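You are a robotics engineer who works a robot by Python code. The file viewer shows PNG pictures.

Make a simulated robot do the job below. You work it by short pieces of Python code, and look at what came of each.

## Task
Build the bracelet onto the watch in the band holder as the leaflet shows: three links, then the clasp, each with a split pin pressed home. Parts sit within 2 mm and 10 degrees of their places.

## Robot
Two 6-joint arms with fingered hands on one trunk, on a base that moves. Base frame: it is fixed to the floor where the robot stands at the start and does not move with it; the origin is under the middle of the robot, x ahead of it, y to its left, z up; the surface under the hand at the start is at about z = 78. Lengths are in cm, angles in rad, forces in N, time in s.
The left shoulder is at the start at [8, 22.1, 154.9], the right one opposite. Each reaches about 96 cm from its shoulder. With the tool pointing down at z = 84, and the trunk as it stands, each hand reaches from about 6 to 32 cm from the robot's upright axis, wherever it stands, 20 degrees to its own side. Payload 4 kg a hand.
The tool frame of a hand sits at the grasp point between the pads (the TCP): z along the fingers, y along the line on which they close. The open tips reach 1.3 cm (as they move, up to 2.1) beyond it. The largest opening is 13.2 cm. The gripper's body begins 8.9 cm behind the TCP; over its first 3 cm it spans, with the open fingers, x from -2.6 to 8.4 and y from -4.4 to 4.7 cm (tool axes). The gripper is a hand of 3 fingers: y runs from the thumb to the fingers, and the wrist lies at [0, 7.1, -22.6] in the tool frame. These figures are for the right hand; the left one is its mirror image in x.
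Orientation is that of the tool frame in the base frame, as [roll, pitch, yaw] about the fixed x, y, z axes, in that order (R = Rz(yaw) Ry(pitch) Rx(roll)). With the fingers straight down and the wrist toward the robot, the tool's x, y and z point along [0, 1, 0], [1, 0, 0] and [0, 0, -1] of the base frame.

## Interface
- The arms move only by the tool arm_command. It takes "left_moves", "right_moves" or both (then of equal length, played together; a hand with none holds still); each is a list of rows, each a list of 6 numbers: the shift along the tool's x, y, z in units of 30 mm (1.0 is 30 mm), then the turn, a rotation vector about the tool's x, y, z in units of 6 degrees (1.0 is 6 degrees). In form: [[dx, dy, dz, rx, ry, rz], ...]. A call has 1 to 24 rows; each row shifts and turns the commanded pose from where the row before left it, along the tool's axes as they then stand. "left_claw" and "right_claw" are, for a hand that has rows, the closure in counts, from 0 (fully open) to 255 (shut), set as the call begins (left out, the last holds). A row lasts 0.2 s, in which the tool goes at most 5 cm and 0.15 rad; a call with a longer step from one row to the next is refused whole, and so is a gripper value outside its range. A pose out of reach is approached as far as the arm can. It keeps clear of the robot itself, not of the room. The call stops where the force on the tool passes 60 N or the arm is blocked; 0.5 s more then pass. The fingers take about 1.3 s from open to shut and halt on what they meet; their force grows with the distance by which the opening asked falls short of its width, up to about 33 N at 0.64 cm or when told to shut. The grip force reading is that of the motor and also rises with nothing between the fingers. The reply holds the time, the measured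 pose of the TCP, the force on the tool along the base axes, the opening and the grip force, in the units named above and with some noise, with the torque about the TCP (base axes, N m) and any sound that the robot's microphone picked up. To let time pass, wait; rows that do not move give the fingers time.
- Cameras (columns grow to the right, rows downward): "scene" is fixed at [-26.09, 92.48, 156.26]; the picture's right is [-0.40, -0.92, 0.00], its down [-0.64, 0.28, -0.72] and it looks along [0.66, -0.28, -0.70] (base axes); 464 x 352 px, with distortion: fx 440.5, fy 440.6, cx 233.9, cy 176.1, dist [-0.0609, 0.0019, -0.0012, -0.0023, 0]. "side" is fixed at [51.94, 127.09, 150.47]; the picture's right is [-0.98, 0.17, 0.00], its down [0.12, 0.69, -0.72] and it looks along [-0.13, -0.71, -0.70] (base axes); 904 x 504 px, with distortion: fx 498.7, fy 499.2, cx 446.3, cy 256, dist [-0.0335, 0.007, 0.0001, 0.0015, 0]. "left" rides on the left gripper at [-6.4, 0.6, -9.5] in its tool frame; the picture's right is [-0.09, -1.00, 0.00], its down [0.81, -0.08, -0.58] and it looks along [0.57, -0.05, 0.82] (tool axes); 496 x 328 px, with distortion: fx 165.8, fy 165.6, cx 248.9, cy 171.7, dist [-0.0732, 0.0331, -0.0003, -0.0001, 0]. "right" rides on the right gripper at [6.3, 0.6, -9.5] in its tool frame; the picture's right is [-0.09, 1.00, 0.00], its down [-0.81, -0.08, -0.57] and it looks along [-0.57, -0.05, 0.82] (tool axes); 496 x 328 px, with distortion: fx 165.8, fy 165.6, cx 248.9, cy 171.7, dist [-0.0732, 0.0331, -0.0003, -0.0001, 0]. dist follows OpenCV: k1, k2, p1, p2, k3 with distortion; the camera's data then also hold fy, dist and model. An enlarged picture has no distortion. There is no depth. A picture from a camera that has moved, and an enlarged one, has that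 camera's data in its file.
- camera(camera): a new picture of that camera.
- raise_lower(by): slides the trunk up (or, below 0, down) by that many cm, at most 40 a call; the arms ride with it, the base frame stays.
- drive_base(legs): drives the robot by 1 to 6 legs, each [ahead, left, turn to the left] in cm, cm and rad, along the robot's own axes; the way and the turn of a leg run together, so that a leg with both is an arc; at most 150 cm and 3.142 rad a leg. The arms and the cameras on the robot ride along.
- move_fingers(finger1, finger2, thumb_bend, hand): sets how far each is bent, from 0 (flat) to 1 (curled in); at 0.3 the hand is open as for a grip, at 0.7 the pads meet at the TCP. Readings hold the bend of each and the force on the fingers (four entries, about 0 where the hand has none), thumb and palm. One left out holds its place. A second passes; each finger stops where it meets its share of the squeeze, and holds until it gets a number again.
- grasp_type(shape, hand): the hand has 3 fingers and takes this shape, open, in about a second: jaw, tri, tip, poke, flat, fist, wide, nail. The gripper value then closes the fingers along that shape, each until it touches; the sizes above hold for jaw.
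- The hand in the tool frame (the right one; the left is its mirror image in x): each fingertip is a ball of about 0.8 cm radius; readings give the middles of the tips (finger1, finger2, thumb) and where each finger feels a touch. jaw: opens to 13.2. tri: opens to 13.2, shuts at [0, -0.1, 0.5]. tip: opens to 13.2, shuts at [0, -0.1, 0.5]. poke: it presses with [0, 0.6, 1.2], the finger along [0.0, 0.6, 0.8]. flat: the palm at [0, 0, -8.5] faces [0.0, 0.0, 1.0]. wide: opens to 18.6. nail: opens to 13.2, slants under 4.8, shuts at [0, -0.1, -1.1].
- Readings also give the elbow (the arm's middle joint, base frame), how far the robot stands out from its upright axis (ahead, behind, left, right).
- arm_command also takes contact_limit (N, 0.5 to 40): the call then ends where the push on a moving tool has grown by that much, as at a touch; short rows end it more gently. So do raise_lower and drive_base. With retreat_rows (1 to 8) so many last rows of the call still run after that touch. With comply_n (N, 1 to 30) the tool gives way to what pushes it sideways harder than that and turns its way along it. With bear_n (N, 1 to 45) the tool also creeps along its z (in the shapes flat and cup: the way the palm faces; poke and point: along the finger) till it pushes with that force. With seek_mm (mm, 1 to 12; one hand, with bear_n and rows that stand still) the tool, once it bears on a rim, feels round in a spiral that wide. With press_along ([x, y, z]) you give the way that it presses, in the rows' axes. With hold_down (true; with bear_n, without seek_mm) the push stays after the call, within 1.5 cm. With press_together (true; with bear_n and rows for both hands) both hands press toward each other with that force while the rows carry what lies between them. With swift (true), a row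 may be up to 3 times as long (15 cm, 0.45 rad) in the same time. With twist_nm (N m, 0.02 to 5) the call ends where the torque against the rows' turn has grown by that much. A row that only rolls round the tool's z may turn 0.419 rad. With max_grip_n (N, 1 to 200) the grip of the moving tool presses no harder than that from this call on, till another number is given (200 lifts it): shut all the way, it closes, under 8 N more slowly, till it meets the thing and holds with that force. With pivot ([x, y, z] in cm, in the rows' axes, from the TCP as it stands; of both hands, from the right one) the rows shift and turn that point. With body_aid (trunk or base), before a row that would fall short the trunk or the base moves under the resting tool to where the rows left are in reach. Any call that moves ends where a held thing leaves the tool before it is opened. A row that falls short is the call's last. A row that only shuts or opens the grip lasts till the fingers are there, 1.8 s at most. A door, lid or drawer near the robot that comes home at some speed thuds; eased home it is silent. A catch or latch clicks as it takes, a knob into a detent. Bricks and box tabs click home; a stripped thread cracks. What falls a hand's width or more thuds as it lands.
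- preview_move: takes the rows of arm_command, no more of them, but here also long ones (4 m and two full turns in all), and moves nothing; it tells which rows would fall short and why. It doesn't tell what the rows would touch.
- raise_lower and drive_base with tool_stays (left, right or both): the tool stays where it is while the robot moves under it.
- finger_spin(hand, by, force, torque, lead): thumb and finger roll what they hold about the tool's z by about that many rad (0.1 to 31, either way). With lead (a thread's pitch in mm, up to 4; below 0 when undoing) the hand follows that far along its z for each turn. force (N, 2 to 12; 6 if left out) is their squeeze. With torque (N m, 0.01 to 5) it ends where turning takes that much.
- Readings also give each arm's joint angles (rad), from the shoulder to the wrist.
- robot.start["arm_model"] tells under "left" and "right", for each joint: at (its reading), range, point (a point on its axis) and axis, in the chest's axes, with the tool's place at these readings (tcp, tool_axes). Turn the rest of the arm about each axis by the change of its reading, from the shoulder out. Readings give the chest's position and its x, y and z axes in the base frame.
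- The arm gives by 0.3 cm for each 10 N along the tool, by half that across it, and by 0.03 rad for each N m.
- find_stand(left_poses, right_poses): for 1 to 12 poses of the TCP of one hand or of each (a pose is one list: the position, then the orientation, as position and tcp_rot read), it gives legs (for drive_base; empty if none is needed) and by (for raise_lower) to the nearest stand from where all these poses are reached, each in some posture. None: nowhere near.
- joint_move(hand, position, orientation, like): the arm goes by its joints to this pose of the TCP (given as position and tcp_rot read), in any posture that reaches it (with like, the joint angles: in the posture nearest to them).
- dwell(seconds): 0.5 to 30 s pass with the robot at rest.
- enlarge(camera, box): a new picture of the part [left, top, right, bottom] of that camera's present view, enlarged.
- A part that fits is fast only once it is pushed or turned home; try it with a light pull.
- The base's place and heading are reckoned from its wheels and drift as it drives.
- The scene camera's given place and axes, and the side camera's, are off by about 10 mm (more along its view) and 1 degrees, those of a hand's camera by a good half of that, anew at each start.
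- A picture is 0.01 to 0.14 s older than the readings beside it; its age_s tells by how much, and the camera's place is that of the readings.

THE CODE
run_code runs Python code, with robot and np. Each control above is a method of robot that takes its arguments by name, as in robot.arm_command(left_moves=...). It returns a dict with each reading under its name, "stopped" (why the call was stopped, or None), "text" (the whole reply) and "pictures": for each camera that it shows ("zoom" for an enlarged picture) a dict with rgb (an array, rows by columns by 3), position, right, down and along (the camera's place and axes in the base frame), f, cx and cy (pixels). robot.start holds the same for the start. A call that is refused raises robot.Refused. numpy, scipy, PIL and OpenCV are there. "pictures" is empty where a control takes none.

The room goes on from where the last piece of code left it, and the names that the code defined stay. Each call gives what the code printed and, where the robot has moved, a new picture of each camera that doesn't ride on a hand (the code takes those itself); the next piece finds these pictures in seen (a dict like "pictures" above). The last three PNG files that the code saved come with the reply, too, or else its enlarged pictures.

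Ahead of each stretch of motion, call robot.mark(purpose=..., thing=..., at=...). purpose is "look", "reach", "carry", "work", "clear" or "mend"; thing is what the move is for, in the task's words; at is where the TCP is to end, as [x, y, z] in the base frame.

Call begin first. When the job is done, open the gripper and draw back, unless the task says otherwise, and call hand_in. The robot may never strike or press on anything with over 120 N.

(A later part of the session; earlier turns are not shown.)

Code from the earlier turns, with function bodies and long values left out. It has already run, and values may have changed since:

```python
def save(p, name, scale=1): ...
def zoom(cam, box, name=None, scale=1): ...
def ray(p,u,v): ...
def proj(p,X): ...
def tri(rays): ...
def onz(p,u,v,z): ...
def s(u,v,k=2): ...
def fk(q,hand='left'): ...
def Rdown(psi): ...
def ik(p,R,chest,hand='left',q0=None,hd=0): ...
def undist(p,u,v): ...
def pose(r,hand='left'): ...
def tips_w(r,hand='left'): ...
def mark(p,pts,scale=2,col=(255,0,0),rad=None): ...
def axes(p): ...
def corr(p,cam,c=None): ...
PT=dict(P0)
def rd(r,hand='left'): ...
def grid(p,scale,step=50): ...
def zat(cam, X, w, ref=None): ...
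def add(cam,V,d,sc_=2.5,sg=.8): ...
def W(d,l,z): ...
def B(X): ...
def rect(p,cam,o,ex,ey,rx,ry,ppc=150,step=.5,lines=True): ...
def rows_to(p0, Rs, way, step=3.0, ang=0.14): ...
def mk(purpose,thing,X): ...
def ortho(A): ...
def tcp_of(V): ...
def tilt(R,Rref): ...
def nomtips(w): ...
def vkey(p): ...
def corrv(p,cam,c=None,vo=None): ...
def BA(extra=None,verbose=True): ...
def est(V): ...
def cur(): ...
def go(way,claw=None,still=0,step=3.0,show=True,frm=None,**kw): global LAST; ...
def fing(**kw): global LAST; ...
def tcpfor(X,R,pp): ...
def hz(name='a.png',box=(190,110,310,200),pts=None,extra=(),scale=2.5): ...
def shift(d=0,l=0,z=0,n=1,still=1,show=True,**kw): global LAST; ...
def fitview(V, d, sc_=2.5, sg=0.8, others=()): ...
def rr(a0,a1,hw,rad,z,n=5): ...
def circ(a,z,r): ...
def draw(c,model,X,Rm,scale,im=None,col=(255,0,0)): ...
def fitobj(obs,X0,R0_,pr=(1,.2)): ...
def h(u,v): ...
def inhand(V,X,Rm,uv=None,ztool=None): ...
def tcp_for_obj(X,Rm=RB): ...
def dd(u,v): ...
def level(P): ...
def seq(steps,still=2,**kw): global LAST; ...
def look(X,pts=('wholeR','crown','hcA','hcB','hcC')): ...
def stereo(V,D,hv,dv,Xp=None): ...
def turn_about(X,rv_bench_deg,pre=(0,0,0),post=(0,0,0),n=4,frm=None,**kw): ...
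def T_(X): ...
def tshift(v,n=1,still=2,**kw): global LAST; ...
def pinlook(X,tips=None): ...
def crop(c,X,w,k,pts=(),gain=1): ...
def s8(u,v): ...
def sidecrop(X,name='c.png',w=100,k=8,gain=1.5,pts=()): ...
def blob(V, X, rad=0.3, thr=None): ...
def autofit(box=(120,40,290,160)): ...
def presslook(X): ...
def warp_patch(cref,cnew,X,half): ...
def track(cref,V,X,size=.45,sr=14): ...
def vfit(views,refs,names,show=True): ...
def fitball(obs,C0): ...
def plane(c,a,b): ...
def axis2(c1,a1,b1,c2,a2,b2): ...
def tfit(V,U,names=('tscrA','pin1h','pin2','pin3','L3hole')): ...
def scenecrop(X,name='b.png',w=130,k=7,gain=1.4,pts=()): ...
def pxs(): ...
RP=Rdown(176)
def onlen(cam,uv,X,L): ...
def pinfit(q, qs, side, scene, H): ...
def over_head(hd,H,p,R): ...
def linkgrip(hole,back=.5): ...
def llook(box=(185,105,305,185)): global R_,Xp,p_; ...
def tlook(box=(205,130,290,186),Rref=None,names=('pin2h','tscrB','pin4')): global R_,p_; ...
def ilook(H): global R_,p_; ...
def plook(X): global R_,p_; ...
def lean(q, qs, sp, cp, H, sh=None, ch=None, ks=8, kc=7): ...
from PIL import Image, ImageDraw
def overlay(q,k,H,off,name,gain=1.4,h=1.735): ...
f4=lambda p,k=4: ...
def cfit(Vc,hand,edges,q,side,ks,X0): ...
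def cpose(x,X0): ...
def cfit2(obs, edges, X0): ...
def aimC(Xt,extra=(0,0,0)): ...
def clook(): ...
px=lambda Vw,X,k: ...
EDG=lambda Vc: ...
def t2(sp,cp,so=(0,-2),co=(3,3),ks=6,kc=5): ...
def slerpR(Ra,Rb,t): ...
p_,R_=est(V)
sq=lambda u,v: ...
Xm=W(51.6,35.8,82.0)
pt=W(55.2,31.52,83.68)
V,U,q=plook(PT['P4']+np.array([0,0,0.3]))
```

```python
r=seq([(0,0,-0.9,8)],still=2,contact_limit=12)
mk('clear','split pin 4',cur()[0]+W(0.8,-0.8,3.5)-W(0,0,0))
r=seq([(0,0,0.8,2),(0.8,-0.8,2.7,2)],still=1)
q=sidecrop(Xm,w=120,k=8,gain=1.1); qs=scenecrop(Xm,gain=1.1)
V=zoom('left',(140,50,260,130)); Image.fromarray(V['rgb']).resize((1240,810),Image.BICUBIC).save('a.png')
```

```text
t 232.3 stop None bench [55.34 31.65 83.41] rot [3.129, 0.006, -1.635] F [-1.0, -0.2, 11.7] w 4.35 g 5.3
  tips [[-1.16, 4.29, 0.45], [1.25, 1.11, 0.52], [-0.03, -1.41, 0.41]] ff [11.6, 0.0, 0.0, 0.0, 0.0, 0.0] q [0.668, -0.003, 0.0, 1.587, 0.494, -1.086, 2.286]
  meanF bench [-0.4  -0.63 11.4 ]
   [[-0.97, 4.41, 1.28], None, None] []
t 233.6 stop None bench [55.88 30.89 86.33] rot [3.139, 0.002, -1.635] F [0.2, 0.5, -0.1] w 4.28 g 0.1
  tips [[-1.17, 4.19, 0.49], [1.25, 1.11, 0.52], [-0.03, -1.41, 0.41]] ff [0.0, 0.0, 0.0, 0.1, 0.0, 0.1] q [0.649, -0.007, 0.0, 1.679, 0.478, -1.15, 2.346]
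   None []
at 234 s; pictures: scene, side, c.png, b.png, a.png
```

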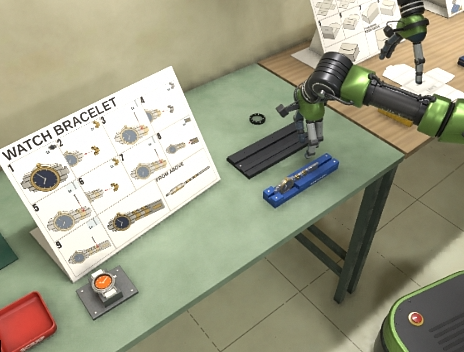

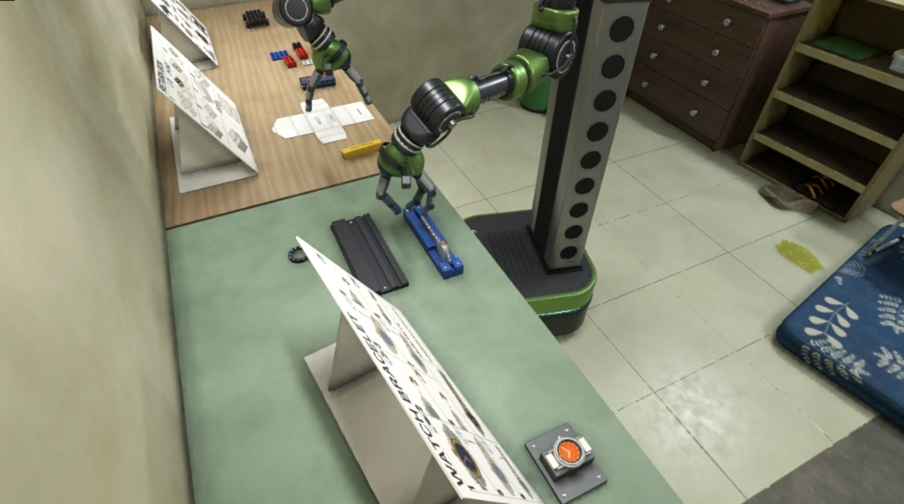

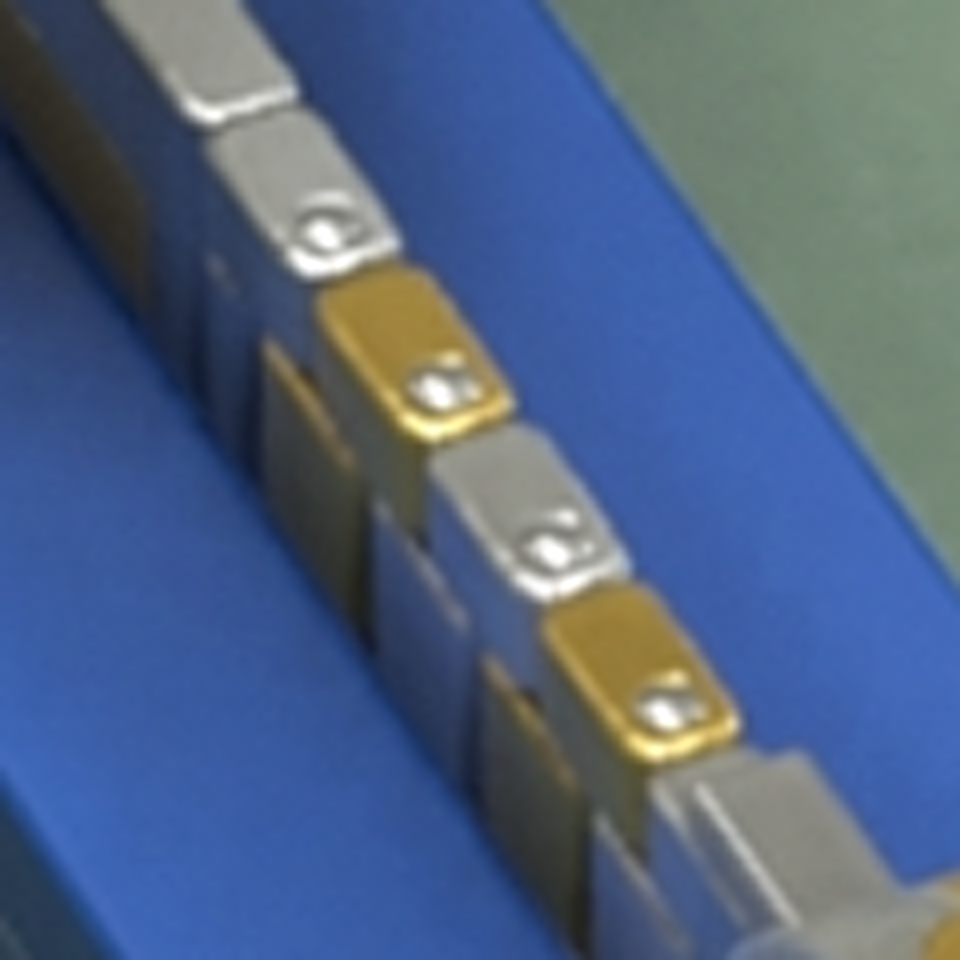

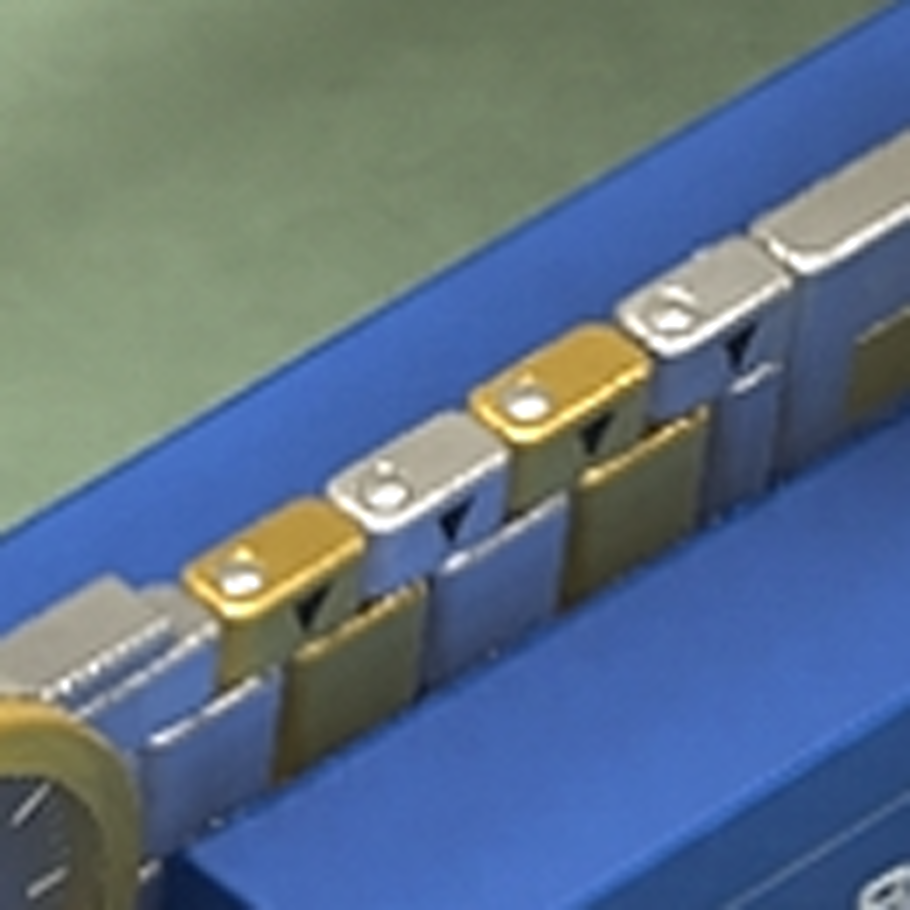

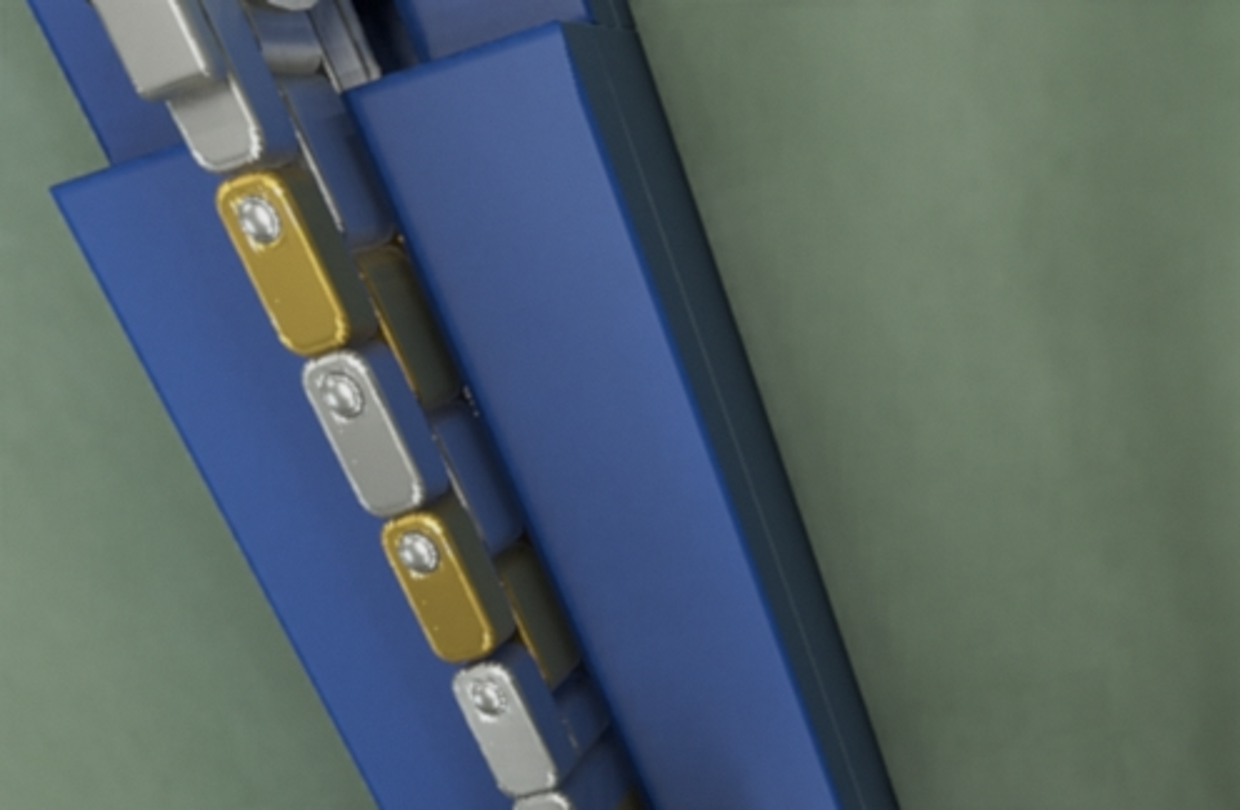

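```python
p0,R0=cur()
pe=p0+W(0.5,-2.0,11)-W(0,0,0)
mk('clear','bracelet',pe)
r=go([(p0+np.array([0,0,4.0]),R0),(pe,R0)],claw=0,still=2,step=2.2)
Xm=W(51.6,37.0,81.6)
q=sidecrop(Xm,w=300,k=3,gain=1.1)
A=zoom('scene',(255,140,345,210)); Image.fromarray(A['rgb']).resize((1160,int(1160*A['rgb'].shape[0]/A['rgb'].shape[1])),Image.BICUBIC).save('b.png')
Lf=zoom('scene',(50,130,225,275)); Image.fromarray(Lf['rgb']).resize((1160,int(1160*Lf['rgb'].shape[0]/Lf['rgb'].shape[1])),Image.BICUBIC).save('a.png')
```

```text
t 235.3 stop None bench [56.3  28.88 97.3 ] rot [3.139, 0.002, -1.635] F [0.2, 0.6, -0.1] w 13.16 g 0.0
  tips [[-1.25, 7.42, 0.42], [1.22, 7.41, 0.47], [-0.03, -7.53, 0.4]] ff [0.0, 0.0, 0.1, 0.0, 0.1, 0.0] q [0.595, 0.031, 0.0, 1.962, 0.408, -1.417, 2.538]
at 235 s; pictures: scene, side, c.png, b.png, a.png
```

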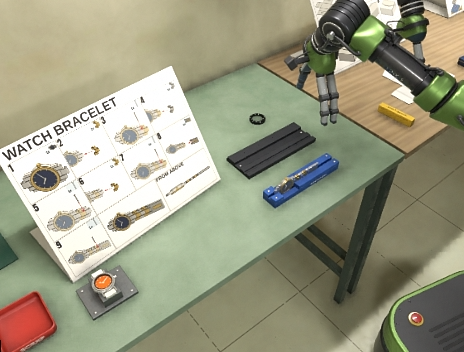

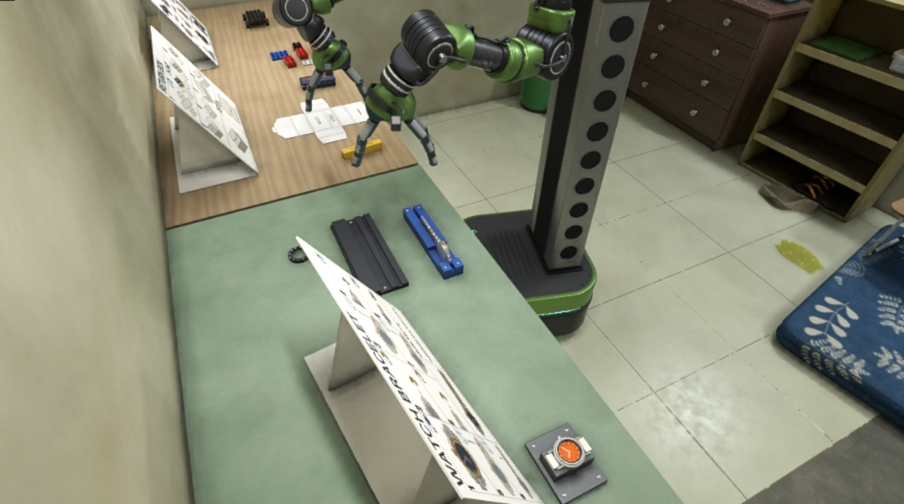

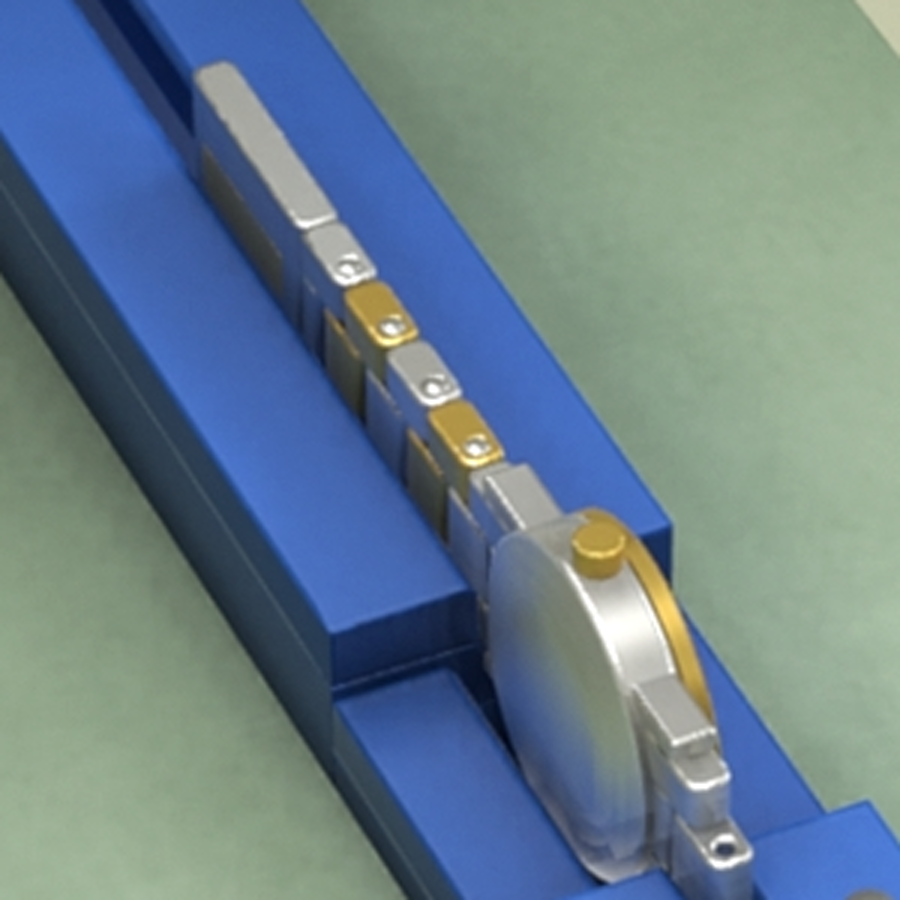

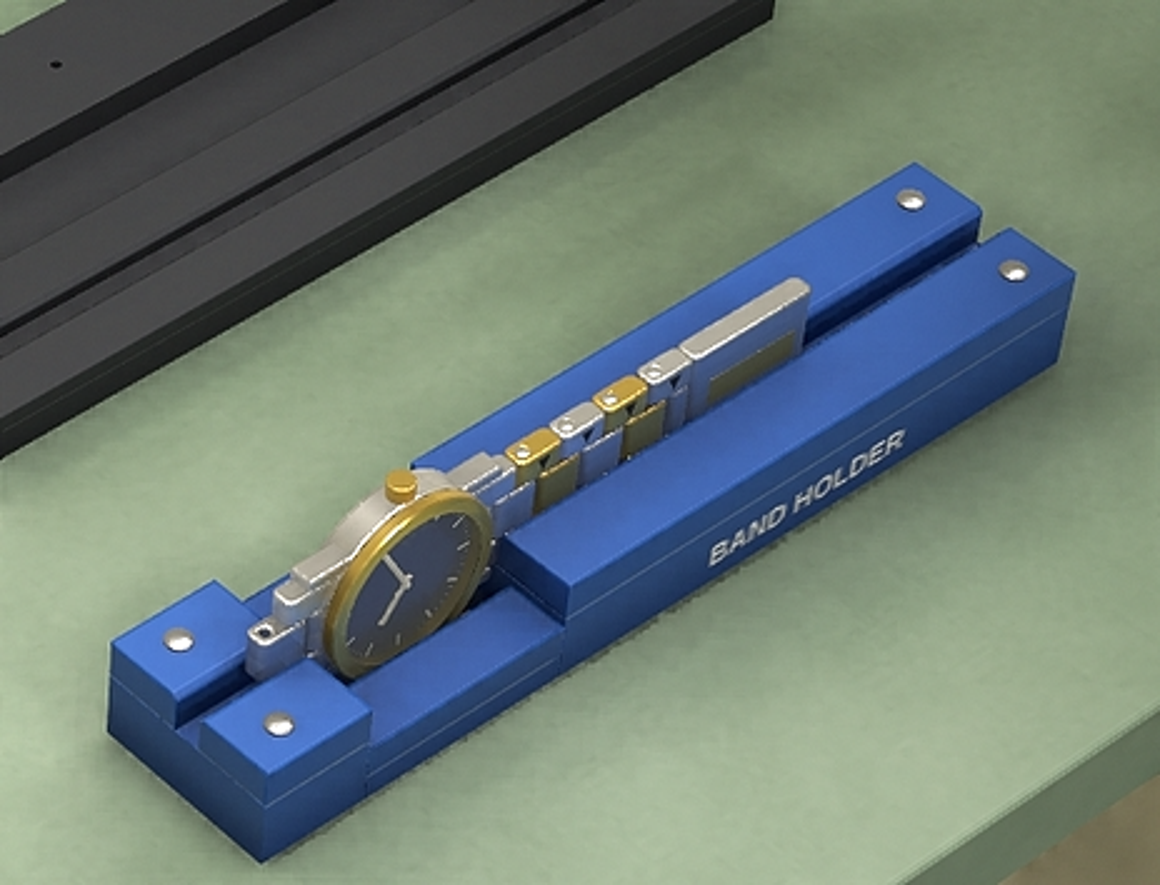

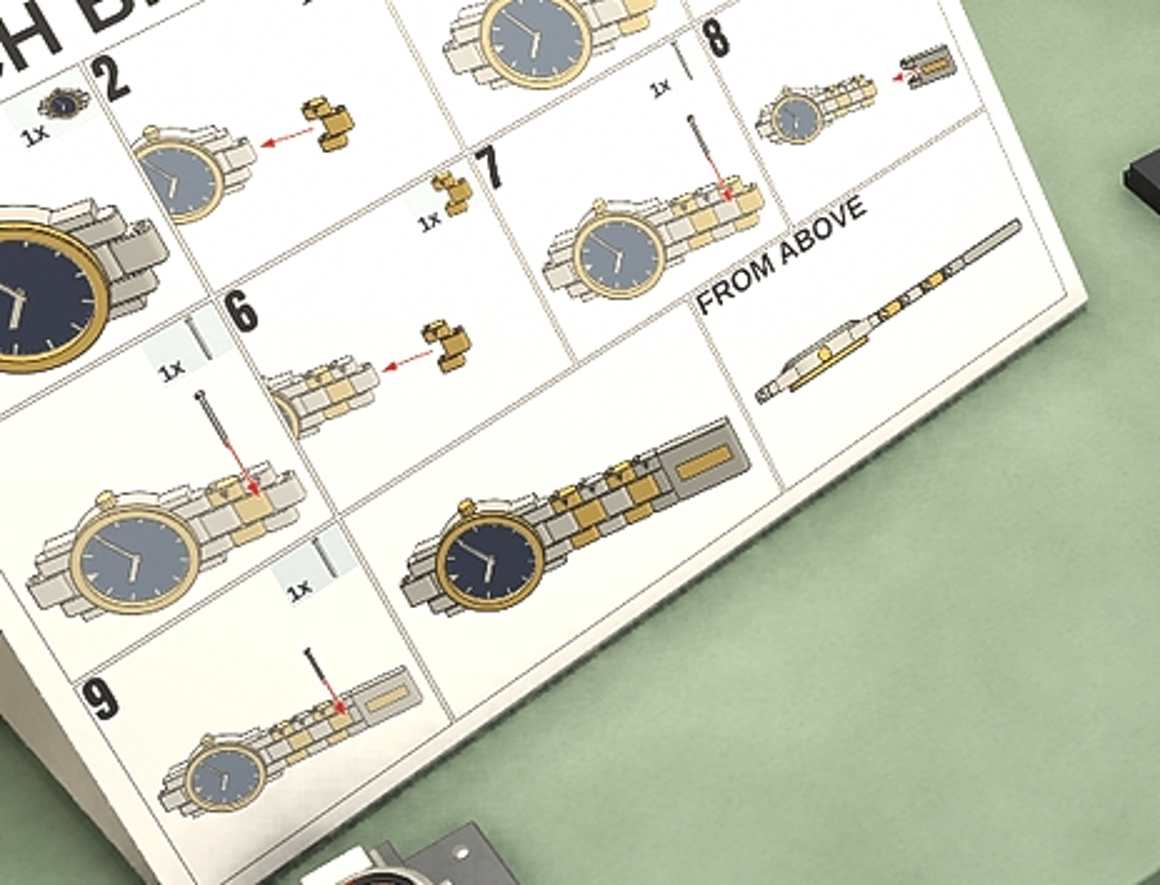

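Request:
hand_in()

```text
Handed in.
```

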